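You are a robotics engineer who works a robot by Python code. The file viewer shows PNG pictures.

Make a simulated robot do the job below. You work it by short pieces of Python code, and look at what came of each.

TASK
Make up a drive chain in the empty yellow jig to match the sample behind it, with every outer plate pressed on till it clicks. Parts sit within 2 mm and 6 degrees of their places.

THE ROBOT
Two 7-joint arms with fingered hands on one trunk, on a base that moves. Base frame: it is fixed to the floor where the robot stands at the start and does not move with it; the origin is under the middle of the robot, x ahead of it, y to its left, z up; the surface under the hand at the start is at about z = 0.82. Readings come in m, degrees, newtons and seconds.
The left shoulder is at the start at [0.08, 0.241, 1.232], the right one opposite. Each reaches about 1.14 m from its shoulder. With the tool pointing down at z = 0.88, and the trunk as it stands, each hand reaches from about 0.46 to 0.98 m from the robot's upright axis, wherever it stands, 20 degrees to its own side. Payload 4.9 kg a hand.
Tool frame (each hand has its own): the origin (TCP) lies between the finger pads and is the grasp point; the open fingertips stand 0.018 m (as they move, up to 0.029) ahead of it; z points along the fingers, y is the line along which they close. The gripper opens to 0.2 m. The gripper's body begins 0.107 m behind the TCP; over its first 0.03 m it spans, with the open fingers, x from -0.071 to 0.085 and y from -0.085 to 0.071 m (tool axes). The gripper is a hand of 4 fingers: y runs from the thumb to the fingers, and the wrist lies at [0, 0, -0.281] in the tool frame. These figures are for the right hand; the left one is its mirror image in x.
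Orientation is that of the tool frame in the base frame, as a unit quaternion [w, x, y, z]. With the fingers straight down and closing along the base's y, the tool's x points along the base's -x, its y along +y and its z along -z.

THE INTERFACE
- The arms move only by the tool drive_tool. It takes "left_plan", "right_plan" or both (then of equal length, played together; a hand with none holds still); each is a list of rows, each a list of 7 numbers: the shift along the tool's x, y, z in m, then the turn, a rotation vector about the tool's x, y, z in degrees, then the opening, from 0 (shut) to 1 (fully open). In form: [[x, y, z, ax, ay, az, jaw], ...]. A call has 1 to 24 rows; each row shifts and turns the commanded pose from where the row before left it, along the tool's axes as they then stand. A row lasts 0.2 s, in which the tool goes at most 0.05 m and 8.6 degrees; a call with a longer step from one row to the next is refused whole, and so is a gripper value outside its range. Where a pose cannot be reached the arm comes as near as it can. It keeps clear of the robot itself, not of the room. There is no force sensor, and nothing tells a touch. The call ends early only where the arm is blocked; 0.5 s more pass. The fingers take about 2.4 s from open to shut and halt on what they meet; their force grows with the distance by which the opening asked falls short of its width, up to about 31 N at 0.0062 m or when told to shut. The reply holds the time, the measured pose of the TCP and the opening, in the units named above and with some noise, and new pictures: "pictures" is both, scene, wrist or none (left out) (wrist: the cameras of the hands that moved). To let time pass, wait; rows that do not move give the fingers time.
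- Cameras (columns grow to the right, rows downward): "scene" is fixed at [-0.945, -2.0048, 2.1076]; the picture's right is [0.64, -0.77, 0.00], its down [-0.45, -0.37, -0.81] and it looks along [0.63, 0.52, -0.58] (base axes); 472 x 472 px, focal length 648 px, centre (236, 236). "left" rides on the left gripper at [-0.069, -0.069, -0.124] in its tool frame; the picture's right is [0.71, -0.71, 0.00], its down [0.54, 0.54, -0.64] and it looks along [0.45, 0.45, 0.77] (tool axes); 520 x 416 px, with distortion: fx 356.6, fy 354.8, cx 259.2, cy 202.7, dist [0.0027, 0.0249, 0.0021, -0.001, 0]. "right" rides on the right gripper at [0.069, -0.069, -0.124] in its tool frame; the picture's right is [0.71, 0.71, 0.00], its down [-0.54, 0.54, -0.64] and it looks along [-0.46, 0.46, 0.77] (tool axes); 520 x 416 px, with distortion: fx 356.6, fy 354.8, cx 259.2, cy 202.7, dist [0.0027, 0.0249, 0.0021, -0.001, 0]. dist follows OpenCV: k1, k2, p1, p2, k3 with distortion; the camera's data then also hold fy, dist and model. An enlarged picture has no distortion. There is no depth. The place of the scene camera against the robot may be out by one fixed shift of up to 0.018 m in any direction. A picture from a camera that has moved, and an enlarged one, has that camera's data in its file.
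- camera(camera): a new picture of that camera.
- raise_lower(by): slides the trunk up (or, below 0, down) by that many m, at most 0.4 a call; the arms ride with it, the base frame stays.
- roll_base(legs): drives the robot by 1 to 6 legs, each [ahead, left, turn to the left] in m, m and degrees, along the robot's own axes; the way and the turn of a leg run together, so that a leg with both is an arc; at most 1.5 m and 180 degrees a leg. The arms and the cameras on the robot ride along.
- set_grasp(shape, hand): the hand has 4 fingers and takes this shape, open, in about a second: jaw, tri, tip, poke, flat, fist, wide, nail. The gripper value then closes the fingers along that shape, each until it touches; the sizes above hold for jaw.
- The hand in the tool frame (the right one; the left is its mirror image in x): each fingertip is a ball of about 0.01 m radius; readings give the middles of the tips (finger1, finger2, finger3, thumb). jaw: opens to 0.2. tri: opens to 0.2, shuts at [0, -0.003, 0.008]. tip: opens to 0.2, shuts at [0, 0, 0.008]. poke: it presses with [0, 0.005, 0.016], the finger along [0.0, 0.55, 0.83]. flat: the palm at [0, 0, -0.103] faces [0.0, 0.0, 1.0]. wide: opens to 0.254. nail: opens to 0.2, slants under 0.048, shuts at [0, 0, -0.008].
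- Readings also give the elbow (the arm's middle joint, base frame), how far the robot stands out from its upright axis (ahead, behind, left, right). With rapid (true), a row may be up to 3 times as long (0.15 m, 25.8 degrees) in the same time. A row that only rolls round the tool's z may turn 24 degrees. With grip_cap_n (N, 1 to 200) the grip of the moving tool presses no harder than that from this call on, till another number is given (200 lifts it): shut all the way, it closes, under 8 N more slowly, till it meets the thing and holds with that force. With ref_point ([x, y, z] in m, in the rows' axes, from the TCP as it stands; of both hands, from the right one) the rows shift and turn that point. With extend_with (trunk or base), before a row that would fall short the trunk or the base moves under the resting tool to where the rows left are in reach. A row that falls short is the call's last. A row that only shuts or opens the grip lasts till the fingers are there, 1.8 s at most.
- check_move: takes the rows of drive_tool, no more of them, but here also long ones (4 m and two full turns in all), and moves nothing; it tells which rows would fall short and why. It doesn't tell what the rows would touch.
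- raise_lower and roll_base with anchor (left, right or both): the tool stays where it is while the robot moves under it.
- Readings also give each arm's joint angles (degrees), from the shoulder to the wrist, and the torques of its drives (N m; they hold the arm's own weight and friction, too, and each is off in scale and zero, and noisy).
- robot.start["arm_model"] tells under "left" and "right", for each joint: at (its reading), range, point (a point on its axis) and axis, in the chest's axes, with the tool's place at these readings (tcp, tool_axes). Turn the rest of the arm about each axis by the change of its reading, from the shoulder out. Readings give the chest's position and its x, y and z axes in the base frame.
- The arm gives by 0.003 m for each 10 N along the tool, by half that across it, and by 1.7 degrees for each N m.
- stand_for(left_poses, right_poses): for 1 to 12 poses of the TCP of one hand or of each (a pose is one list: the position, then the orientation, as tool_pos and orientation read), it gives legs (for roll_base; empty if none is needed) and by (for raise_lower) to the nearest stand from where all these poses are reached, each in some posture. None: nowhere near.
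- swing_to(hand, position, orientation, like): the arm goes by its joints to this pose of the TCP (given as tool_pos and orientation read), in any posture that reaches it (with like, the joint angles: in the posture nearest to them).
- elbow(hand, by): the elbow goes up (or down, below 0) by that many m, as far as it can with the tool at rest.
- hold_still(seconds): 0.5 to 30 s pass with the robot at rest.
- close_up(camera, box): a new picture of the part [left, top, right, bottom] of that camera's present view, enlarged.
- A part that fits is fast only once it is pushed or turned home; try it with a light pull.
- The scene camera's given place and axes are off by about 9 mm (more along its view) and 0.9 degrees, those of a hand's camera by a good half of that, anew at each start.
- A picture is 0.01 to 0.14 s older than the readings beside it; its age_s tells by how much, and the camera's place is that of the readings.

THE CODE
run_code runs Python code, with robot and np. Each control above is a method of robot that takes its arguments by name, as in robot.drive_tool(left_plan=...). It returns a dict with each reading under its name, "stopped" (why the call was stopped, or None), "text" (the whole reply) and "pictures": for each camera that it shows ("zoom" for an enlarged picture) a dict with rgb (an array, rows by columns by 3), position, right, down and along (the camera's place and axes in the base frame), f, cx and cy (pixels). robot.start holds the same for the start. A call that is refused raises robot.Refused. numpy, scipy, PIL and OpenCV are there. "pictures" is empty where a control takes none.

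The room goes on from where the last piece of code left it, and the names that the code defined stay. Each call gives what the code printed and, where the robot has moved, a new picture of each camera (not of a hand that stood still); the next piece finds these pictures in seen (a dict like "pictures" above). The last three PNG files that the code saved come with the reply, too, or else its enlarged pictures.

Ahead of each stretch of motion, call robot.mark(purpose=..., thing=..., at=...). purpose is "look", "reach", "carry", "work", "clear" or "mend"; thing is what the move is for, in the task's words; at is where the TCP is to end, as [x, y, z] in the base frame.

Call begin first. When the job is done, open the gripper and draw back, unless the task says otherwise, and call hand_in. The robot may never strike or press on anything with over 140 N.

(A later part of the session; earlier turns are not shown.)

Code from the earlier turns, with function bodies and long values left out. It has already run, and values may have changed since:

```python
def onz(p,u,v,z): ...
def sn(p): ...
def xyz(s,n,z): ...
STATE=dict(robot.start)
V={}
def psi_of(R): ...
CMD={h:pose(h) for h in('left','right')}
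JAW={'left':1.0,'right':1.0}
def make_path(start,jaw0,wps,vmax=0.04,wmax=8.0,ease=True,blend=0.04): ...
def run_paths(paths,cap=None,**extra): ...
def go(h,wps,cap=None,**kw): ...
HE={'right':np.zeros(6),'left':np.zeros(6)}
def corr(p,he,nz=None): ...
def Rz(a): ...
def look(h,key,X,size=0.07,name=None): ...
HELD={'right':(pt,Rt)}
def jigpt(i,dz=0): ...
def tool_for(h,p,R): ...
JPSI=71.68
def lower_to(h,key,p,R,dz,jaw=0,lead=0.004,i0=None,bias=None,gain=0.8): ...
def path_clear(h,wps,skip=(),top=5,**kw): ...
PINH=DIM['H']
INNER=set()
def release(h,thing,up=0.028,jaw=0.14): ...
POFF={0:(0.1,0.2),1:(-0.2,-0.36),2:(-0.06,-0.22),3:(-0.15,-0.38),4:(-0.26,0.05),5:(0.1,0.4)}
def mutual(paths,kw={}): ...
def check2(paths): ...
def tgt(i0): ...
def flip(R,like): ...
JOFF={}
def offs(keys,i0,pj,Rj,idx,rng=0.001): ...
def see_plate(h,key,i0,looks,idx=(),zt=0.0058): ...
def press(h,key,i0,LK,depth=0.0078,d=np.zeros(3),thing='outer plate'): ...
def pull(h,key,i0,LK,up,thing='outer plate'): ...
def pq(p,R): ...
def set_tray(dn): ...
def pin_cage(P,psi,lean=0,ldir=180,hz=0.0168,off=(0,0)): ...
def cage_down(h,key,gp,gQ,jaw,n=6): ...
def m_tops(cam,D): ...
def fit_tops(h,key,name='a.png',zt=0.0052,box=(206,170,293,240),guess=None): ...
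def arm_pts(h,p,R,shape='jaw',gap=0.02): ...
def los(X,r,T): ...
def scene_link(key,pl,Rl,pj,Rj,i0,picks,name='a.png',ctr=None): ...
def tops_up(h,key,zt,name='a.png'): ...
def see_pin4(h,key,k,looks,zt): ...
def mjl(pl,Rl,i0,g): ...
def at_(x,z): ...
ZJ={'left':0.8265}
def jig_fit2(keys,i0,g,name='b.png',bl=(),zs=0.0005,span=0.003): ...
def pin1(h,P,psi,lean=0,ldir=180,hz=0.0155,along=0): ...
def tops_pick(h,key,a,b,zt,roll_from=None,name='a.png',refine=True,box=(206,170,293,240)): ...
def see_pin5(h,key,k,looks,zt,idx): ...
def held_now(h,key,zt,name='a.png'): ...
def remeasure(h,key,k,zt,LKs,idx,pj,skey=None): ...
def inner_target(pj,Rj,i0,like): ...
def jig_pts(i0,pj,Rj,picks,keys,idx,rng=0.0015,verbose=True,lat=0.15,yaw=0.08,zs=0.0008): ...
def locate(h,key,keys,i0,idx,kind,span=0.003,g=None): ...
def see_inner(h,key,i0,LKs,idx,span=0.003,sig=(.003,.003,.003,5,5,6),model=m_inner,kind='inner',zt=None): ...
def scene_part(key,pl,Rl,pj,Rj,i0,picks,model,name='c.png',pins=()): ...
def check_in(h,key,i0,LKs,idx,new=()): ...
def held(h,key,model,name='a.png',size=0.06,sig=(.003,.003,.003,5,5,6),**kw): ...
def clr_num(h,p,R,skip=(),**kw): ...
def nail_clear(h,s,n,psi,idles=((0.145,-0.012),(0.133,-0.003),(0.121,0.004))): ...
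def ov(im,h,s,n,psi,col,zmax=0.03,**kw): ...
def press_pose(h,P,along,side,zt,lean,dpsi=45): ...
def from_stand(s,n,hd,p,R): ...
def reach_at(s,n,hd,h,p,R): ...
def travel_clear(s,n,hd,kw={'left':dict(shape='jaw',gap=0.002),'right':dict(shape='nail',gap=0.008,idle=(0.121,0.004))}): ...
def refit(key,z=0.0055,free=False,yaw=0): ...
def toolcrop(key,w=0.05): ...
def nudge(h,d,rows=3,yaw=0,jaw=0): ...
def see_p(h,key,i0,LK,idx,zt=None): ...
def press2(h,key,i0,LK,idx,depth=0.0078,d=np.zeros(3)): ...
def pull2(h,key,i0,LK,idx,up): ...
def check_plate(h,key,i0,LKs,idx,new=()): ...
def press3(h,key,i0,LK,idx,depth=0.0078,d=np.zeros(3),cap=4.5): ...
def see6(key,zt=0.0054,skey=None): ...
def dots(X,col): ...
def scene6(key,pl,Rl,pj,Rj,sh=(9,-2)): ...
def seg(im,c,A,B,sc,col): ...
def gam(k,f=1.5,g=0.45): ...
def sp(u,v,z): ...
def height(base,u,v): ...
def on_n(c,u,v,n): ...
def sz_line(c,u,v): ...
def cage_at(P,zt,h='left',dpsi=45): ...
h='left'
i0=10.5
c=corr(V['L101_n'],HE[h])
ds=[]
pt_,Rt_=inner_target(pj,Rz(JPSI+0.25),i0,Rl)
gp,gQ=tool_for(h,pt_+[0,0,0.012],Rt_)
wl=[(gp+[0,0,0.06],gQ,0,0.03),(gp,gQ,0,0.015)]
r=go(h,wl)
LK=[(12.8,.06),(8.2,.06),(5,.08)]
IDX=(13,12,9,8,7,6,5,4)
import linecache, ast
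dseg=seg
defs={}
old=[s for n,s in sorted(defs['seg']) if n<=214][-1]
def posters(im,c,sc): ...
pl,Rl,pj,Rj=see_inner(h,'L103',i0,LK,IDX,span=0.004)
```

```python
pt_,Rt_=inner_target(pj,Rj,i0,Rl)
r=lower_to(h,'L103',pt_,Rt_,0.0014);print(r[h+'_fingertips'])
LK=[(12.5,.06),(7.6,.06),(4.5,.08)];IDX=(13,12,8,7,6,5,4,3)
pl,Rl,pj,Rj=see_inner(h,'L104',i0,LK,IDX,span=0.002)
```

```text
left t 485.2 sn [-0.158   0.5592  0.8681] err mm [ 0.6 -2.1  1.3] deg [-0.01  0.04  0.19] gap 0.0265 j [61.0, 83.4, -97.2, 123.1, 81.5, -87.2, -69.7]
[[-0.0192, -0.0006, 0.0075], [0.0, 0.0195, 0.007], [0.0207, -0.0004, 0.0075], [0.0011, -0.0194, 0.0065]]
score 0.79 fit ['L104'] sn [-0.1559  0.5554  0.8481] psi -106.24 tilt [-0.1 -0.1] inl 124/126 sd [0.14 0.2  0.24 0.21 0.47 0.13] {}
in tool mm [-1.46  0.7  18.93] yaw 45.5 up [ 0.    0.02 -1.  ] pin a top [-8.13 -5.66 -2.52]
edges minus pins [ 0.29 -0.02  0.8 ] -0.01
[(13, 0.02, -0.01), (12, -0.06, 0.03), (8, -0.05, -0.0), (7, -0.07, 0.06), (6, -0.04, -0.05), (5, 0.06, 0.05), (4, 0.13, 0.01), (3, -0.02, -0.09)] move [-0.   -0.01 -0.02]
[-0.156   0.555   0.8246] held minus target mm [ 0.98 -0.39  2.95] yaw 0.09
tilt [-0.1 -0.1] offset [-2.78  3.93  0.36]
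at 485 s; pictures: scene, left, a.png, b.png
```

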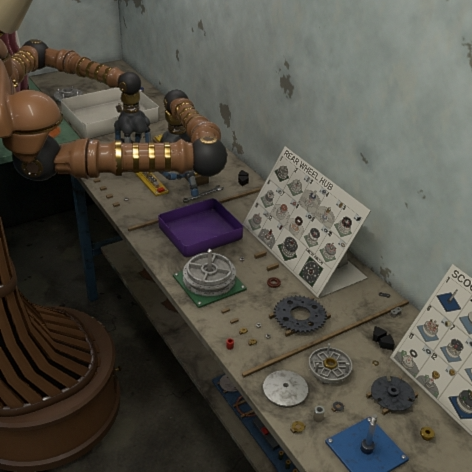

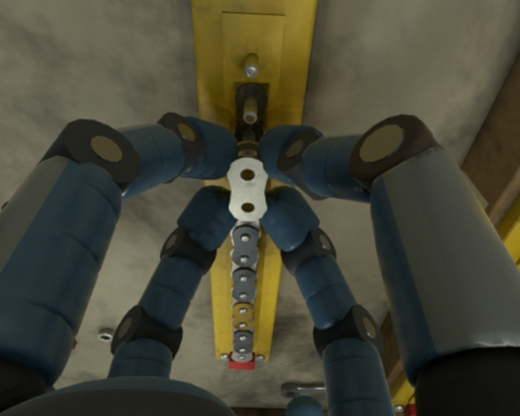

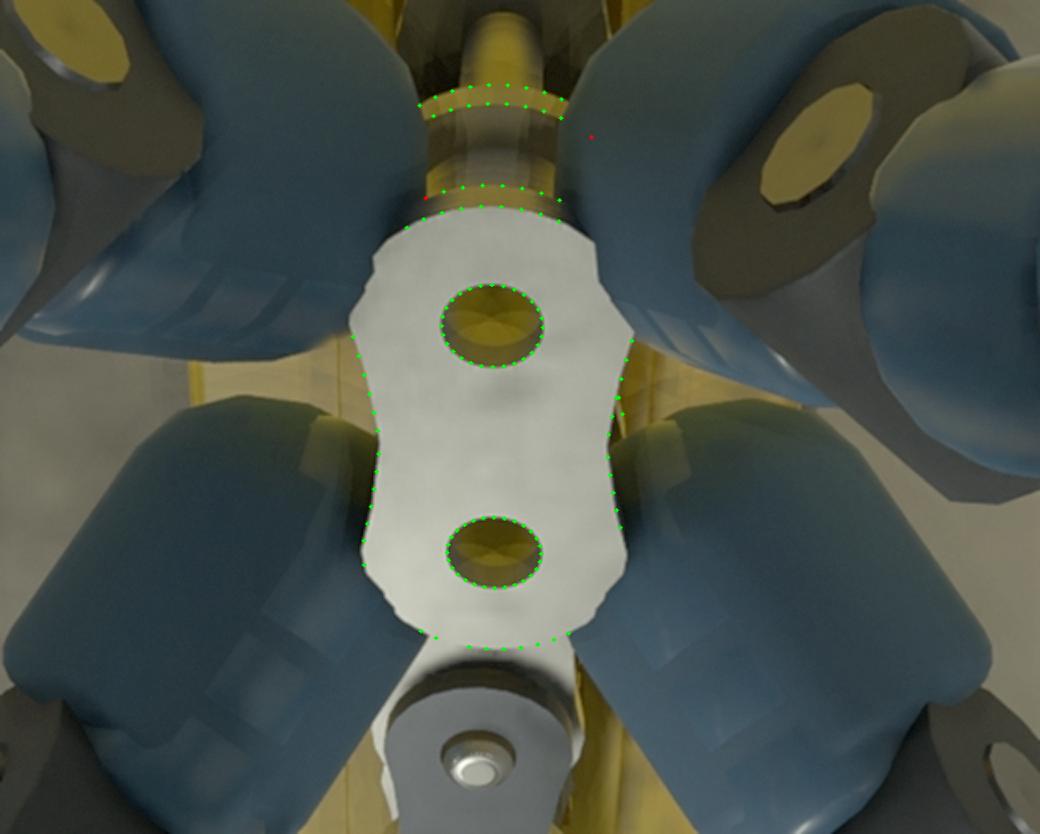

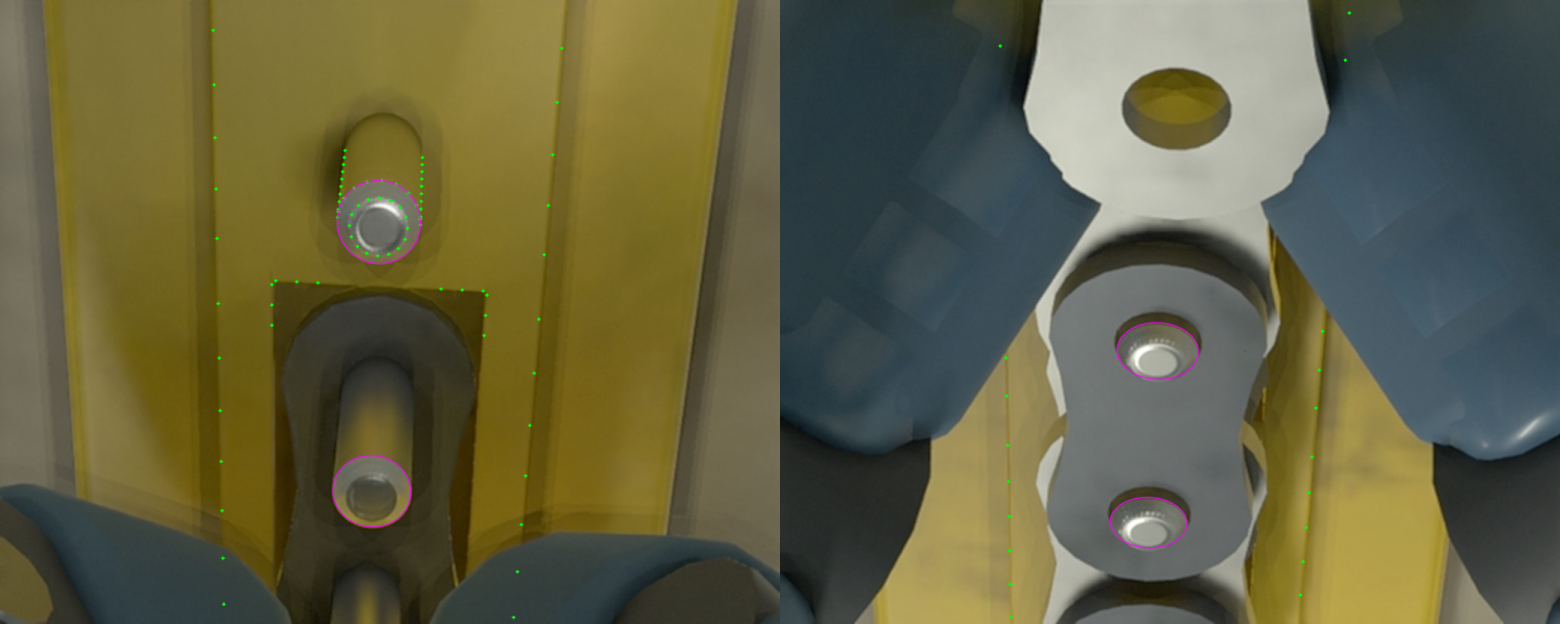

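```python
nudge(h,Rj@np.array([-0.9,0.3,-1.9])*1e-3)
pl,Rl,pj,Rj=see_inner(h,'L105',i0,LK,IDX,span=0.002)
```

```text
left t 486.0 sn [-0.1588  0.5592  0.8677] err mm [ 1.  -2.2  2.8] deg [-0.01  0.04  0.19] gap 0.0265 j [60.8, 83.3, -97.3, 122.9, 81.3, -87.1, -69.7]
score 0.79 fit ['L105'] sn [-0.1572  0.5551  0.8471] psi -106.19 tilt [-0.1 -0.1] inl 128/129 sd [0.13 0.23 0.26 0.23 0.42 0.13] {}
in tool mm [-1.46  0.68 18.93] yaw 45.5 up [-0.001  0.021 -1.   ] pin a top [-8.15 -5.67 -2.51]
edges minus pins [0.24 0.01 0.7 ] -0.02
[(13, 0.01, -0.01), (12, -0.05, -0.03), (8, -0.07, 0.04), (7, 0.08, 0.16), (6, -0.0, 0.01), (5, -0.12, -0.02), (4, -0.01, -0.17), (3, 0.12, 0.0)] move [ 0.01 -0.01 -0.02]
[-0.1561  0.5542  0.8252] held minus target mm [-0.24 -0.79  1.24] yaw 0.11
tilt [-0.1 -0.1] offset [-3.09  4.68  0.55]
at 486 s; pictures: scene, a.png, b.png
```

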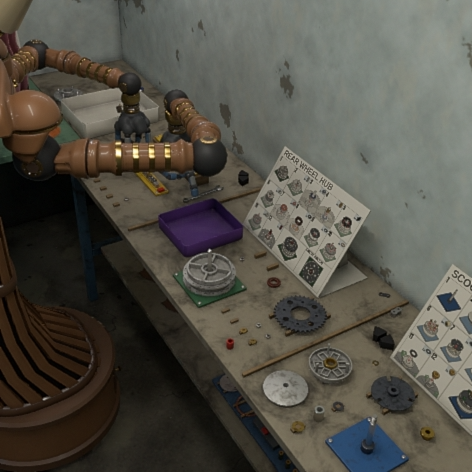

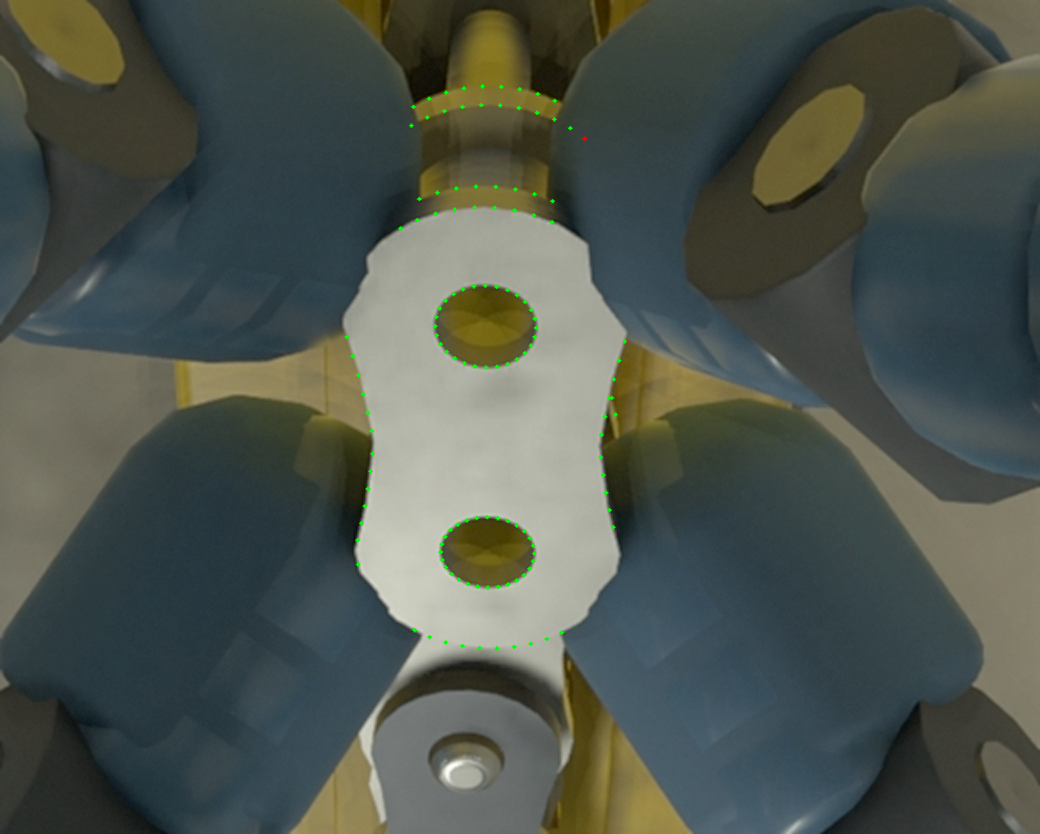

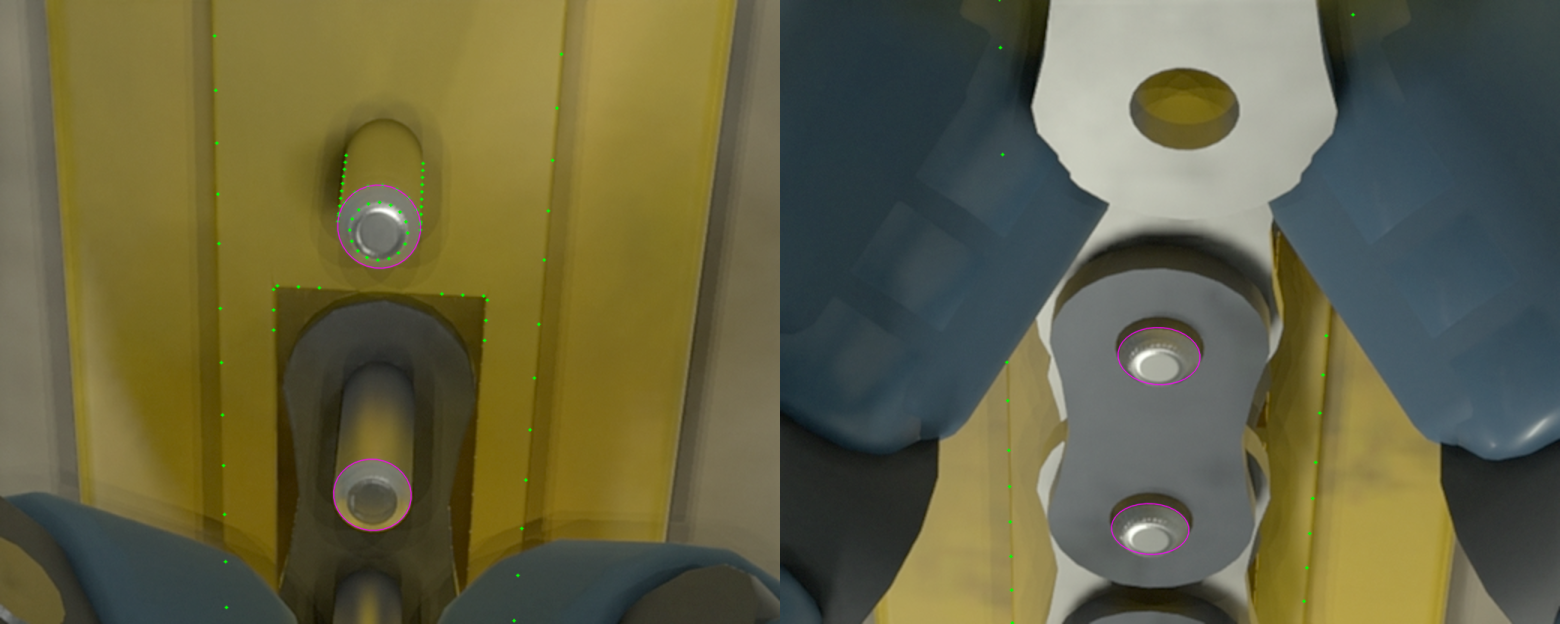

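```python
import inspect
print(h,i0,LK,IDX,CMD[h],HELD[h])
robot.mark(purpose='carry',thing='inner link',at=list(CMD[h][0]+[0,0,-0.012]))
r=nudge(h,Rj@np.array([0.00015,0.0007,0]))
pl,Rl,pj,Rj=see_inner(h,'L106',i0,LK,IDX,0.002)
```

```text
left 10.5 [(12.5, 0.06), (7.6, 0.06), (4.5, 0.08)] (13, 12, 8, 7, 6, 5, 4, 3) (array([ 0.47999891, -0.32433447,  0.86487637]), array([[ 0.48695898, -0.87320567, -0.01956534],
       [-0.87341656, -0.48692972, -0.00655486],
       [-0.00380321,  0.02028064, -0.99978709]])) (array([-0.00180979,  0.00030581,  0.0181912 ]), array([[ 7.00646258e-01,  7.13508318e-01, -8.38217625e-04],
       [ 7.13363830e-01, -7.00479727e-01,  2.09809153e-02],
       [ 1.43829032e-02, -1.52981540e-02, -9.99779525e-01]]))
left t 486.6 sn [-0.1577  0.5586  0.8658] err mm [ 1.3 -1.3  0.9] deg [-0.01  0.04  0.19] gap 0.0265 j [60.9, 83.3, -97.4, 123.1, 81.2, -87.2, -69.6]
score 0.80 fit ['L106'] sn [-0.1579  0.5566  0.8479] psi -106.14 tilt [-0.1 -0. ] inl 126/126 sd [0.12 0.19 0.22 0.2  0.41 0.12] {}
in tool mm [-1.49  0.64 18.88] yaw 45.5 up [ 0.     0.022 -1.   ] pin a top [-8.15 -5.69 -2.58]
edges minus pins [ 0.26 -0.01  0.7 ] -0.01
[(13, -0.01, 0.01), (12, 0.01, -0.04), (8, -0.01, 0.03), (7, 0.05, 0.06), (6, 0.22, 0.12), (5, -0.06, 0.03), (4, 0.03, -0.06), (3, -0.08, -0.09)] move [0.02 0.02 0.  ]
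[-0.1566  0.5566  0.8262] held minus target mm [-0.46  0.1   1.13] yaw 0.10
tilt [-0.1 -0. ] offset [-3.5   4.45  0.39]
at 487 s; pictures: scene, a.png, b.png
```

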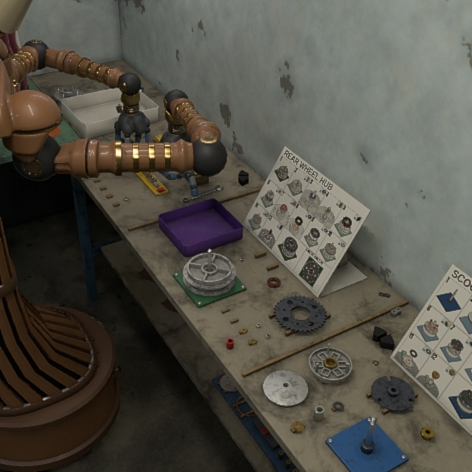

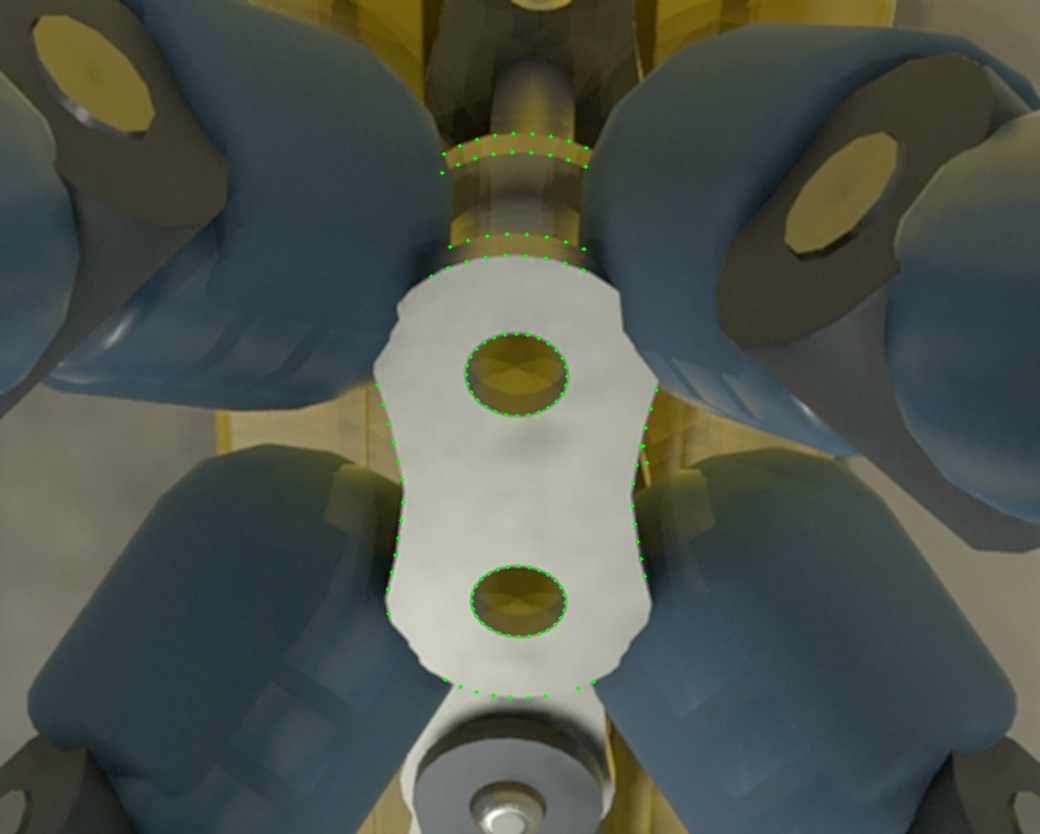

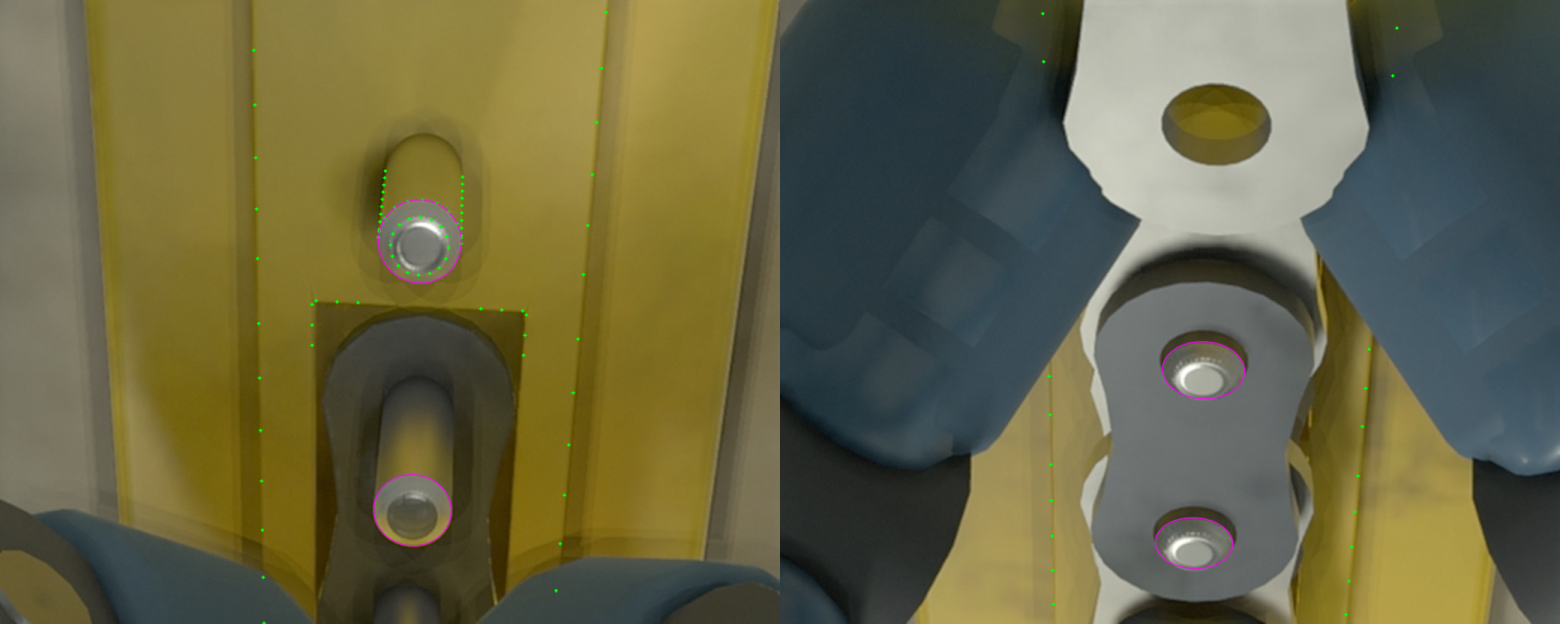

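```python
p,R=CMD[h]
c=Rj@np.array([0.0003,-0.00005,0])
r=run_paths({h:[(p+c+[0,0,-0.0008],R,0)]+[(p+c+[0,0,-z],R,0) for z in (0.0022,0.004,0.006)]})
pl,Rl,pj,Rj=see_inner(h,'L107',i0,LK,IDX,0.002)
```

```text
left t 487.8 sn [-0.1578  0.5577  0.8594] err mm [ 0.3 -1.4  0.5] deg [-0.01  0.04  0.19] gap 0.0256 j [61.1, 82.8, -98.0, 123.0, 80.5, -86.9, -69.8]
score 0.80 fit ['L107'] sn [-0.1572  0.555   0.8414] psi -106.06 tilt [ 0.4 -1.1] inl 129/131 sd [0.1  0.19 0.22 0.2  0.36 0.13] {}
in tool mm [-1.51  0.59 18.87] yaw 45.4 up [ 0.006  0.005 -1.   ] pin a top [-8.07 -6.09 -2.51]
edges minus pins [-0.37 -0.05 -0.96] 0.01
[(13, -0.02, -0.03), (12, 0.11, 0.51), (8, -0.0, 0.06), (7, -0.01, 0.05), (6, -0.01, 0.04), (5, 0.05, 0.05), (4, 0.07, -0.01), (3, -0.16, -0.1)] move [-0.01  0.02 -0.  ]
[-0.1573  0.5559  0.8265] held minus target mm [ 1.09  0.99 -5.76] yaw 0.25
tilt [ 0.4 -1.1] offset [-2.35  3.48 -0.51]
at 488 s; pictures: scene, left, a.png, b.png
```

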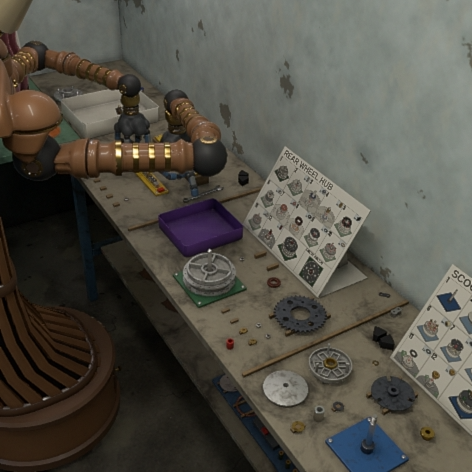

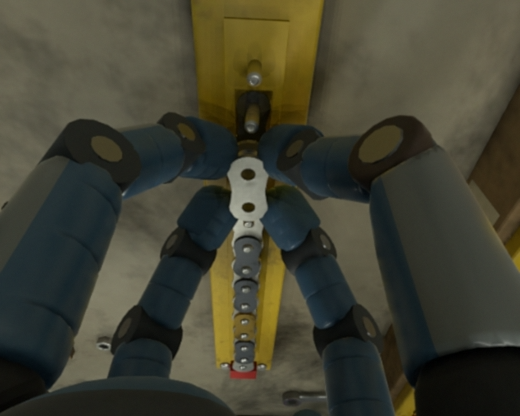

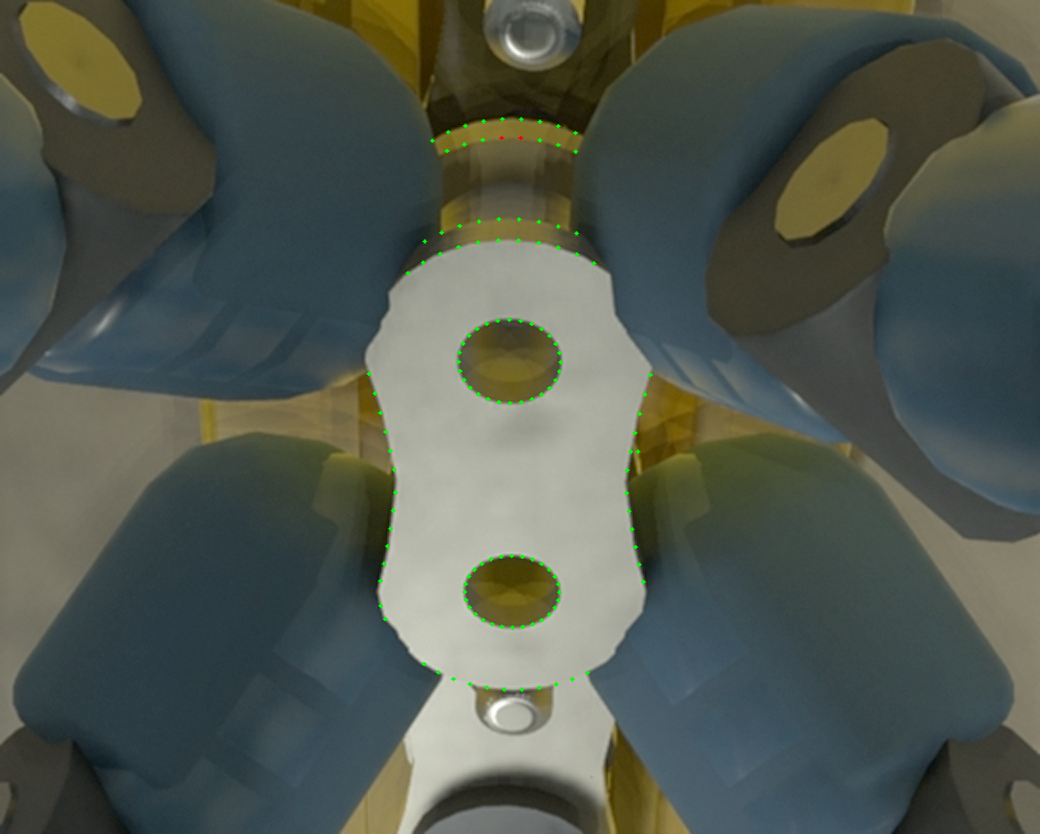

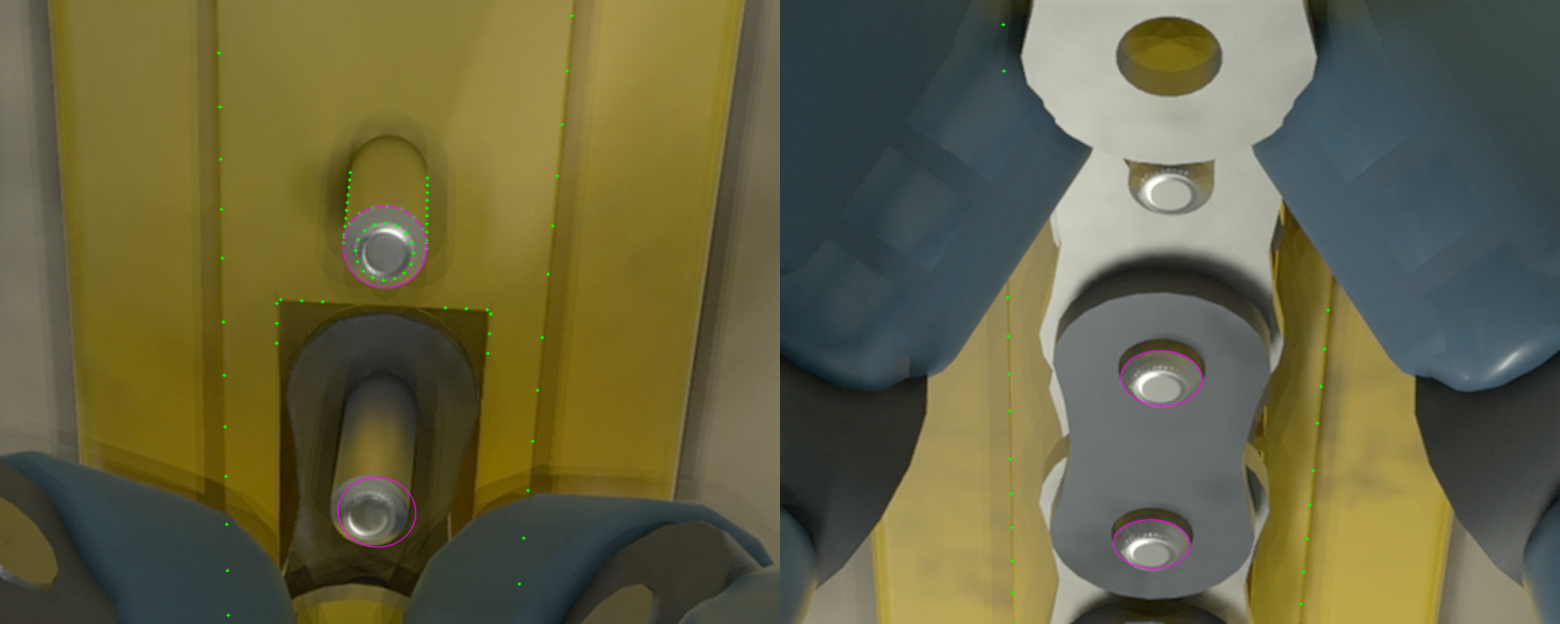

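```python
p,R=CMD[h]
c=Rj@np.array([-0.0007,-0.0007,0])
r=run_paths({h:[(p+c*min(1,z/0.003)+[0,0,-z],R,0) for z in (0.0015,0.003,0.0045)]})
pl,Rl,pj,Rj=see_inner(h,'L108',i0,LK,(13,8,7,6,5,4,3),0.002)
```

```text
left t 488.6 sn [-0.1584  0.5575  0.8541] err mm [-0.5 -1.  -0.3] deg [-0.01  0.04  0.19] gap 0.0256 j [61.0, 82.4, -98.5, 122.8, 80.0, -86.7, -69.8]
score 0.79 fit ['L108'] sn [-0.1568  0.5555  0.8359] psi -106.08 tilt [ 0.5 -1. ] inl 126/131 sd [0.13 0.19 0.22 0.21 0.49 0.12] {}
in tool mm [-1.49  0.61 18.92] yaw 45.4 up [ 0.005  0.004 -1.   ] pin a top [-8.07 -6.1  -2.45]
edges minus pins [ 0.18 -0.02  0.55] -0.03
[(13, -0.02, -0.01), (8, 0.23, 0.12), (7, 0.17, 0.11), (6, 0.08, 0.02), (5, -0.08, -0.02), (4, -0.06, -0.07), (3, -0.06, -0.06)] move [-0.01  0.01  0.03]
[-0.1562  0.5558  0.8262] held minus target mm [  0.26   0.4  -10.85] yaw 0.25
tilt [ 0.5 -1. ] offset [-2.42  3.37 -1.05]
at 489 s; pictures: scene, left, a.png, b.png
```

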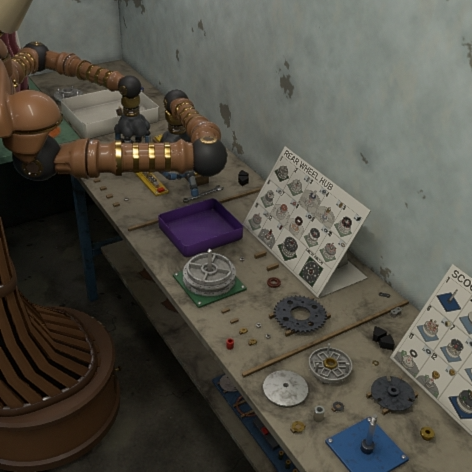

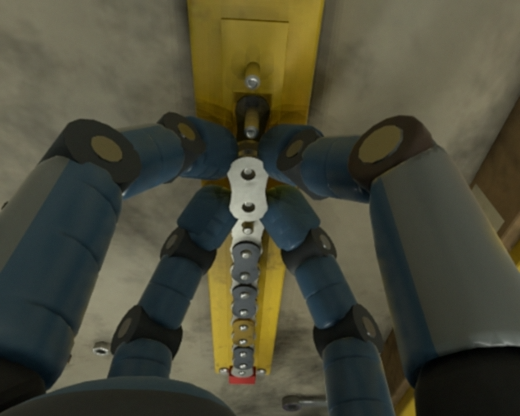

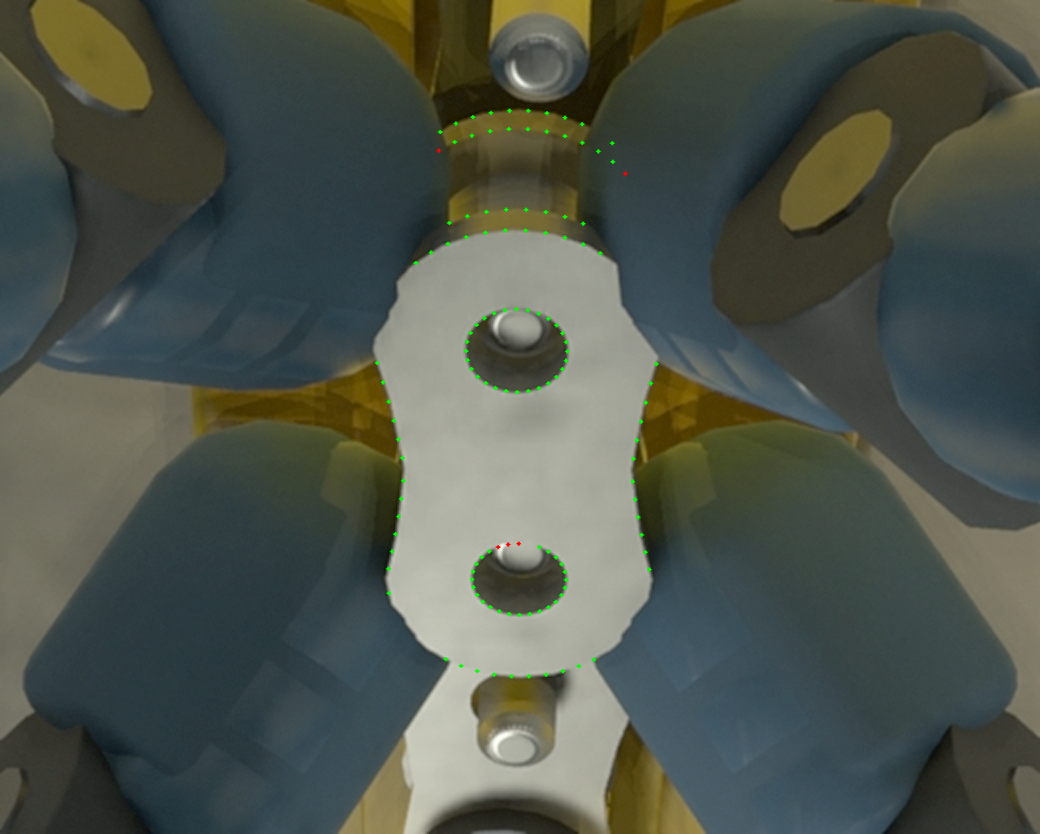

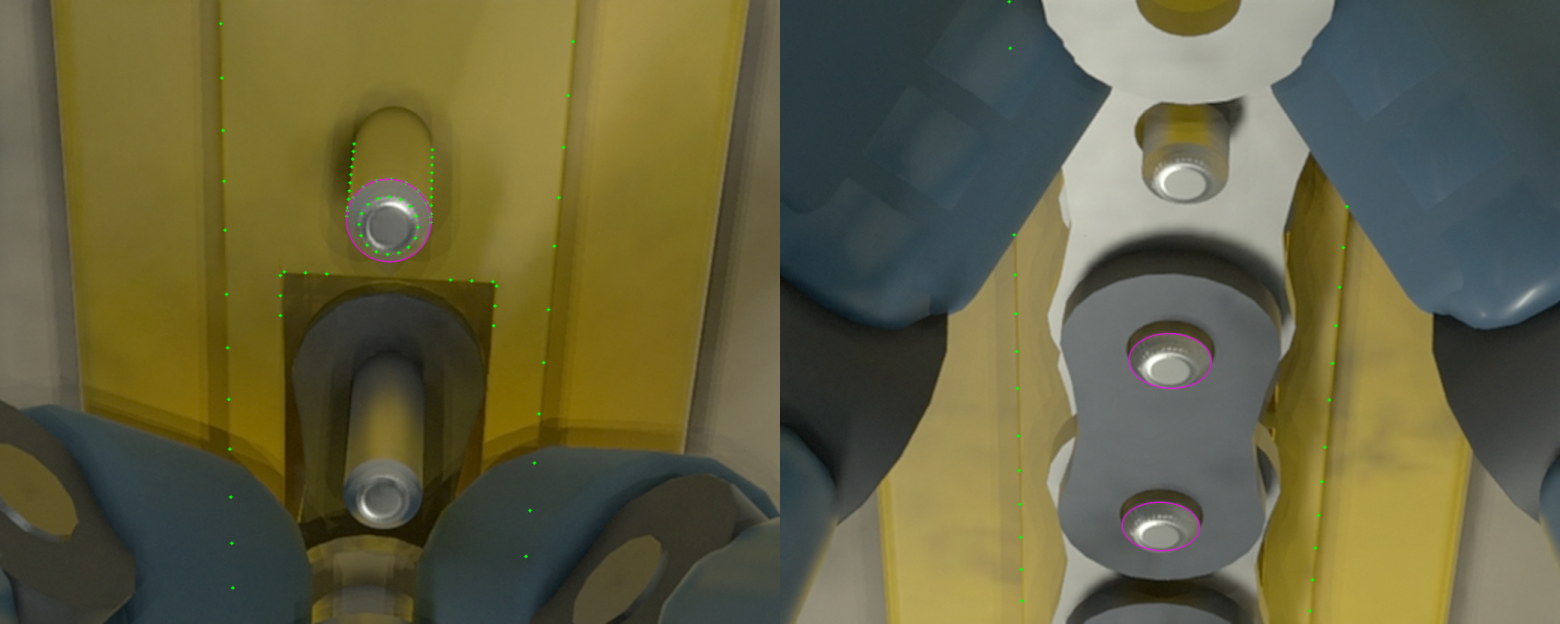

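```python
p,R=CMD[h]
r=run_paths({h:[(p+[0,0,-0.0012],R,0),(p+[0,0,-0.0022],R,0)]})
r=release(h,'inner link',up=0.028,jaw=0.19)
INNER.add(5)
pj,Rj,of=check_in(h,'L109',10.5,[(12.5,.06),(7.6,.06),(4.5,.08)],(13,8,7,6,5,4,3),(9,10,11,12))
print(of)
```

```text
left t 489.5 sn [-0.1579  0.5587  0.8524] err mm [ 0.8 -0.9  0.2] deg [-0.01  0.04  0.19] gap 0.0256 j [60.9, 82.3, -98.7, 122.6, 79.7, -86.6, -69.8]
left t 491.8 sn [-0.1585  0.5579  0.8821] err mm [-0.2 -1.2  1.9] deg [-0.01  0.04  0.19] gap 0.0368 j [60.9, 83.8, -95.6, 123.6, 82.6, -88.3, -69.3]
edges minus pins [ 0.23 -0.03  0.78] -0.03
[(13, -0.01, -0.01), (8, 0.03, -0.06), (7, 0.09, 0.14), (6, -0.0, 0.05), (5, 0.11, 0.09), (4, -0.05, -0.16), (3, -0.09, -0.04)] move [ 0.05 -0.01  0.03]
score 0.73 fit ['L109'] sn [-0.158   0.5557  0.8277] psi 74.01 tilt [-0.2  0.1] inl 142/159 sd [0.07 0.14 0.21 0.17 0.26 0.13] {}
seat [-1.24 -0.12  1.76] yaw 1.9
L109 {9: (-0.81, -0.55), 10: (-0.65, -0.38), 11: (-0.67, 0.45), 12: (-0.72, -0.35)}
{9: array([-0.81, -0.55]), 10: array([-0.65, -0.38]), 11: array([-0.67,  0.45]), 12: array([-0.72, -0.35])}
at 492 s; pictures: scene, left, b.png, a.png
```

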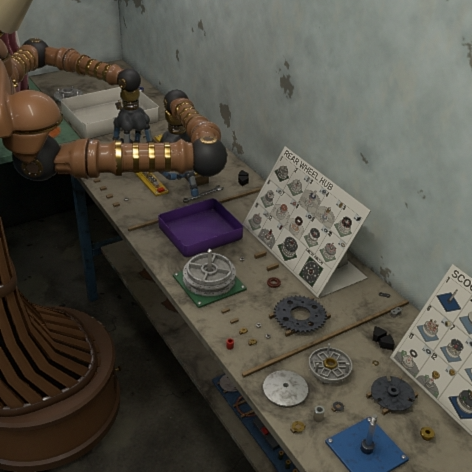

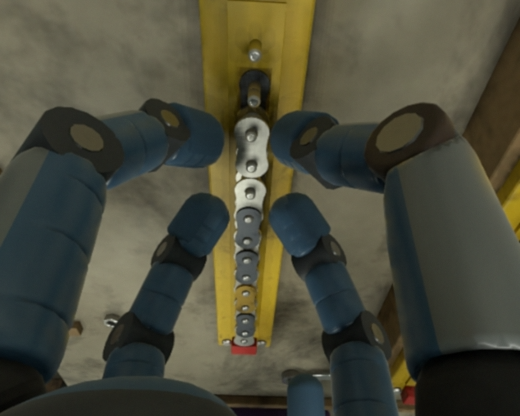

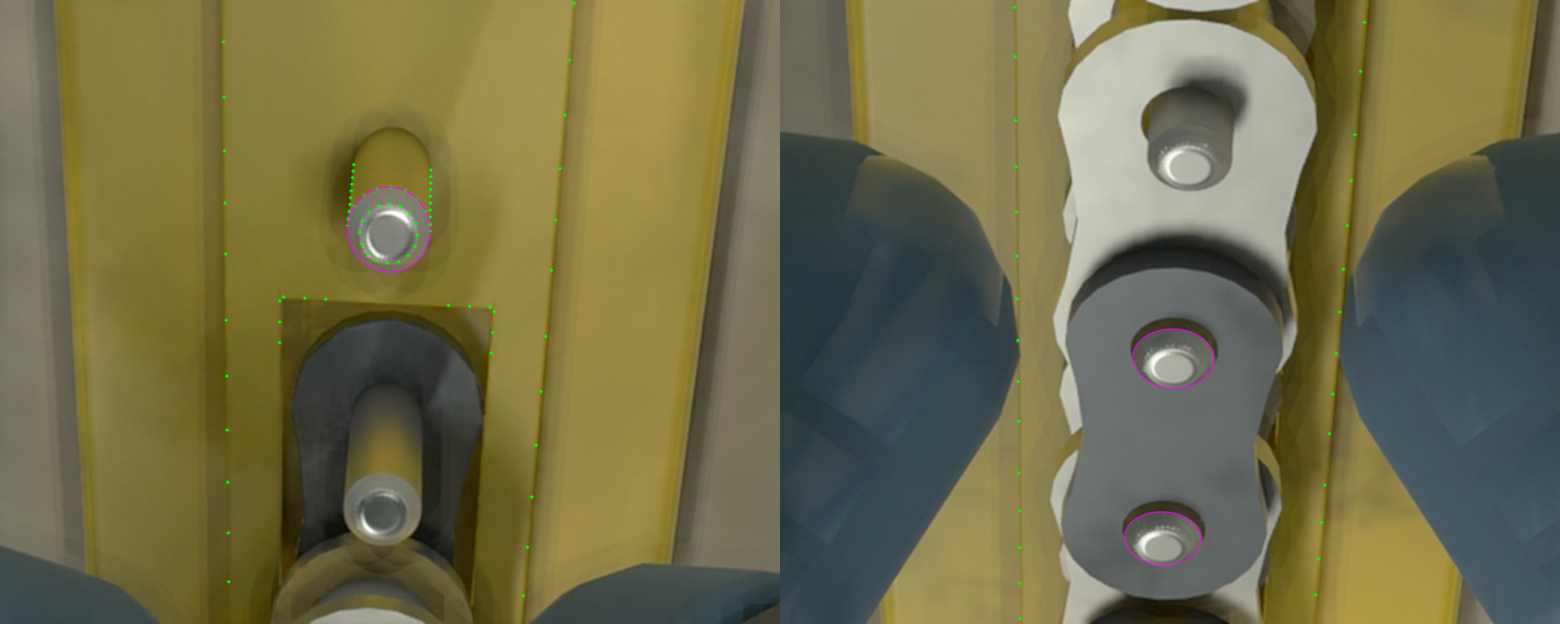

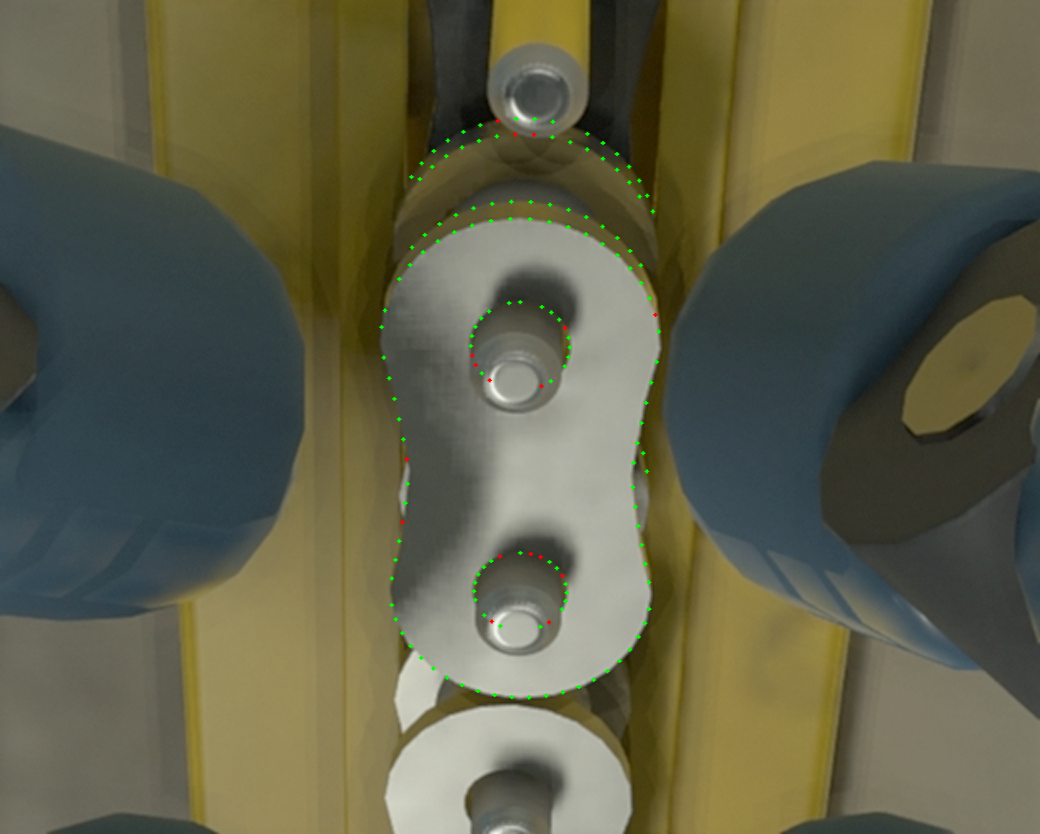

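```python
POFF.update({9:np.array([-.81,-.55]),10:np.array([-.65,-.38]),11:np.array([-.67,.45]),12:np.array([-.72,-.35])})
print(POFF)
for hh in ('left','right'): print(hh,sn(CMD[hh][0]),psi_of(CMD[hh][1]),JAW[hh])
```

```text
{0: (0, 0), 1: (0.55, -0.45), 2: (0.6, -0.45), 3: (0, 0.1), 4: (0, 0.15), 5: (-0.47, 0.3), 6: (-0.5, 0.35), 7: (-0.54, 0.45), 8: (-0.56, 0.16), 9: array([-0.81, -0.55]), 10: array([-0.65, -0.38]), 11: array([-0.67,  0.45]), 12: array([-0.72, -0.35])}
left [-0.15730178  0.55765863  0.88017637] -60.85886936263453 0.19
right [-0.43887098  0.60412982  0.90596991] -108.0939866030891 0
at 492 s; pictures: none, as the robot has not moved
```

```python
h='right';i0=9.5
g=np.r_[(jigpt(i0)+JOFF[h])[:2],ZJ[h]]
toff,tyaw=tgt(i0);print(sn(g),toff,tyaw)
Rj0=Rz(JPSI)
pt=g+Rj0@toff+[0,0,PINH];Rt=flip(Rj0@Rz(tyaw),Rz(252))
tp,tQ=tool_for(h,pt+[0,0,0.0155],Rt);print(sn(tp),psi_of(tQ))
wr=[(xyz(-0.26,0.57,0.895),tQ,0,0.016),(tp+[0,0,0.012],tQ,0,0.014),(tp,tQ,0,0.006)]
pl_,Rl_=CMD['left']
wl=[(pl_+[0,0,0.03],Rl_,0.19,0.025),(xyz(0.05,0.55,1.03),Rl_,0.19,0.035)]
paths={'left':make_path(CMD['left'],JAW['left'],wl),'right':make_path(CMD[h],0,wr,wmax=4)}
print(len(paths['left']),len(paths['right']))
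print(check2(paths));print(mutual(paths))
print(path_clear('left',wl));print(path_clear('right',wr))
print(sn(np.array(STATE['left_elbow'])),sn(np.array(STATE['right_elbow'])))
```

```text
[-0.177476    0.55859734  0.8263    ] [-0.00073  -0.000465  0.      ] 0.5113009195393174
[-0.17860335  0.55936584  0.86871136] -107.80869908046068
10 21
every row is in reach
left fingertips at the last pose, as now bent (base frame): [[0.523, -0.102, 1.022], [0.512, -0.14, 1.023], [0.551, -0.151, 1.022], [0.561, -0.113, 1.022]]
right fingertips at the last pose, as now bent (base frame): [[0.437, -0.46, 0.866], [0.46, -0.34, 0.877], [0.511, -0.23, 0.865], [0.487, -0.349, 0.877]]
0.041012471172023474
10 rows; jig pins 19 sample 26 sample chain 30 jig 36 block0 80
21 rows; jig pins -1 jig 17 rubber0 29 purple 37 wrench 63
[0.19297059 0.33344977 1.1791    ] [-0.83923985  0.49123767  1.2192    ]
at 492 s; pictures: scene
```

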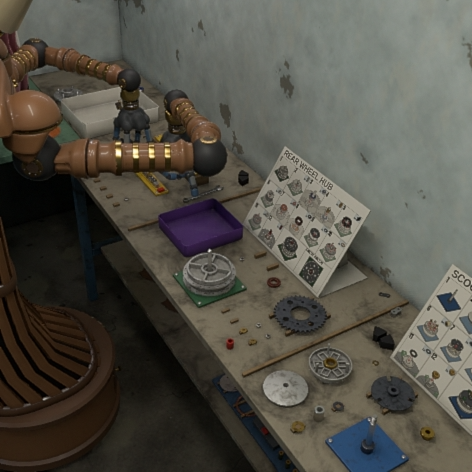

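```python
print(path_clear('right',wr,shape='nail',idle=(0.121,0.004)))
robot.mark(purpose='carry',thing='outer plate',at=list(tp))
r=run_paths(paths)
print(sn(np.array(STATE['left_elbow'])),sn(np.array(STATE['right_elbow'])))
look(h,'R108',np.array(STATE['right_tool_pos'])+[0,0,-0.01],0.2)
```

```text
21 rows; jig pins 3 jig 22 purple 24 rubber0 31 sample chain 59
left t 496.2 sn [0.0494 0.5483 1.0297] err mm [-1.8 -0.  -0.3] deg [-0.01  0.04  0.19] gap 0.0368 j [80.7, 93.0, -81.2, 116.4, 97.6, -96.6, -95.9]
right t 496.2 sn [-0.1785  0.556   0.8682] err mm [-3.2  1.1 -0.5] deg [ 0.13 -0.19  0.08] gap 0.0091 j [-2.6, 84.9, -94.6, 88.7, 84.6, -85.0, -88.9]
[0.25875125 0.19295865 1.2639    ] [-0.59591166  0.52655626  1.1905    ]
at 496 s; pictures: scene, right, left, 1566_zoom.png
```

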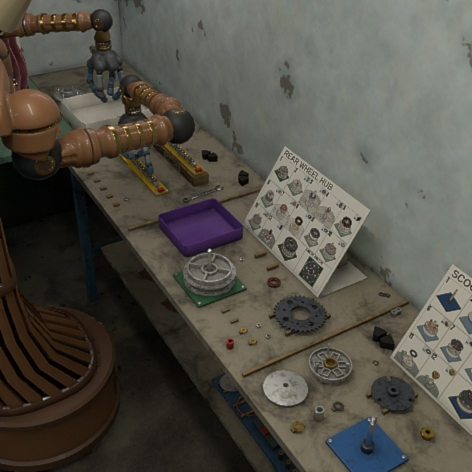

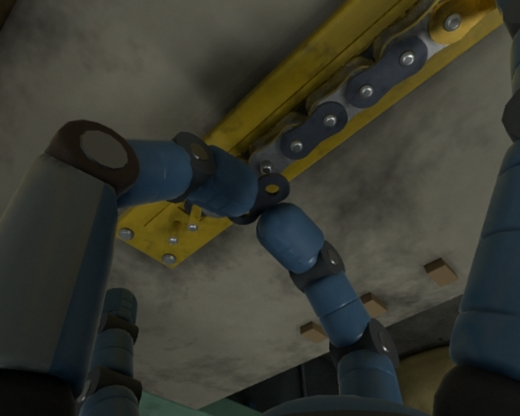

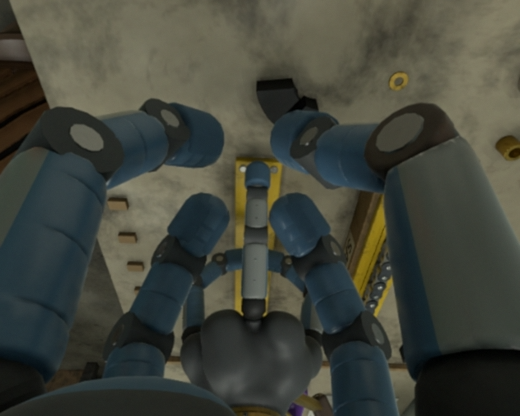

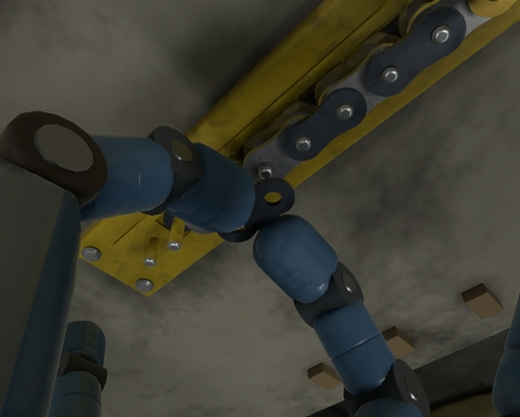

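```python
LK=[(7.6,.06),(12.6,.06),(5,.08)];IDX=(13,12,9,8,7,6,5,4)
pl,Rl,pj,Rj=see_p(h,'R109',i0,LK,IDX,zt=0.0056)
```

```text
score 0.83 fit ['R109'] sn [-0.1797  0.5601  0.863 ] psi -107.56 tilt [-0.  1.] inl 93/99 sd [0.2  0.36 0.5  0.48 0.47 0.37] {}
in tool mm [-0.25  0.03  5.58] yaw -0.2 up [-0.003  0.015 -1.   ] pin a top [ -9.84   0.38 -15.7 ]
fit ['R109'] sn [-0.1796  0.5601  0.863 ] psi -107.58 tilt [-0.  1.] inl 93/99 sd [0.03 0.02 0.18 0.46 0.26] {}
[-0.26  0.04  5.6 ]
edges minus pins [-0.31 -0.2   0.32] -0.02
[(13, -0.19, -0.01), (12, 0.06, 0.07), (9, 0.11, 0.14), (8, 0.02, 0.1), (7, -0.02, 0.09), (6, -0.07, -0.06), (5, 0.35, -0.3), (4, 0.01, 0.02)] move [-0.01  0.07  0.17]
[-0.1763  0.5604  0.8259] held minus target mm [-2.62  0.78 15.8 ] yaw 0.28
tilt [-0.  1.] offset [-2.89 -0.1  -1.3 ]
at 496 s; pictures: a.png, b.png
```

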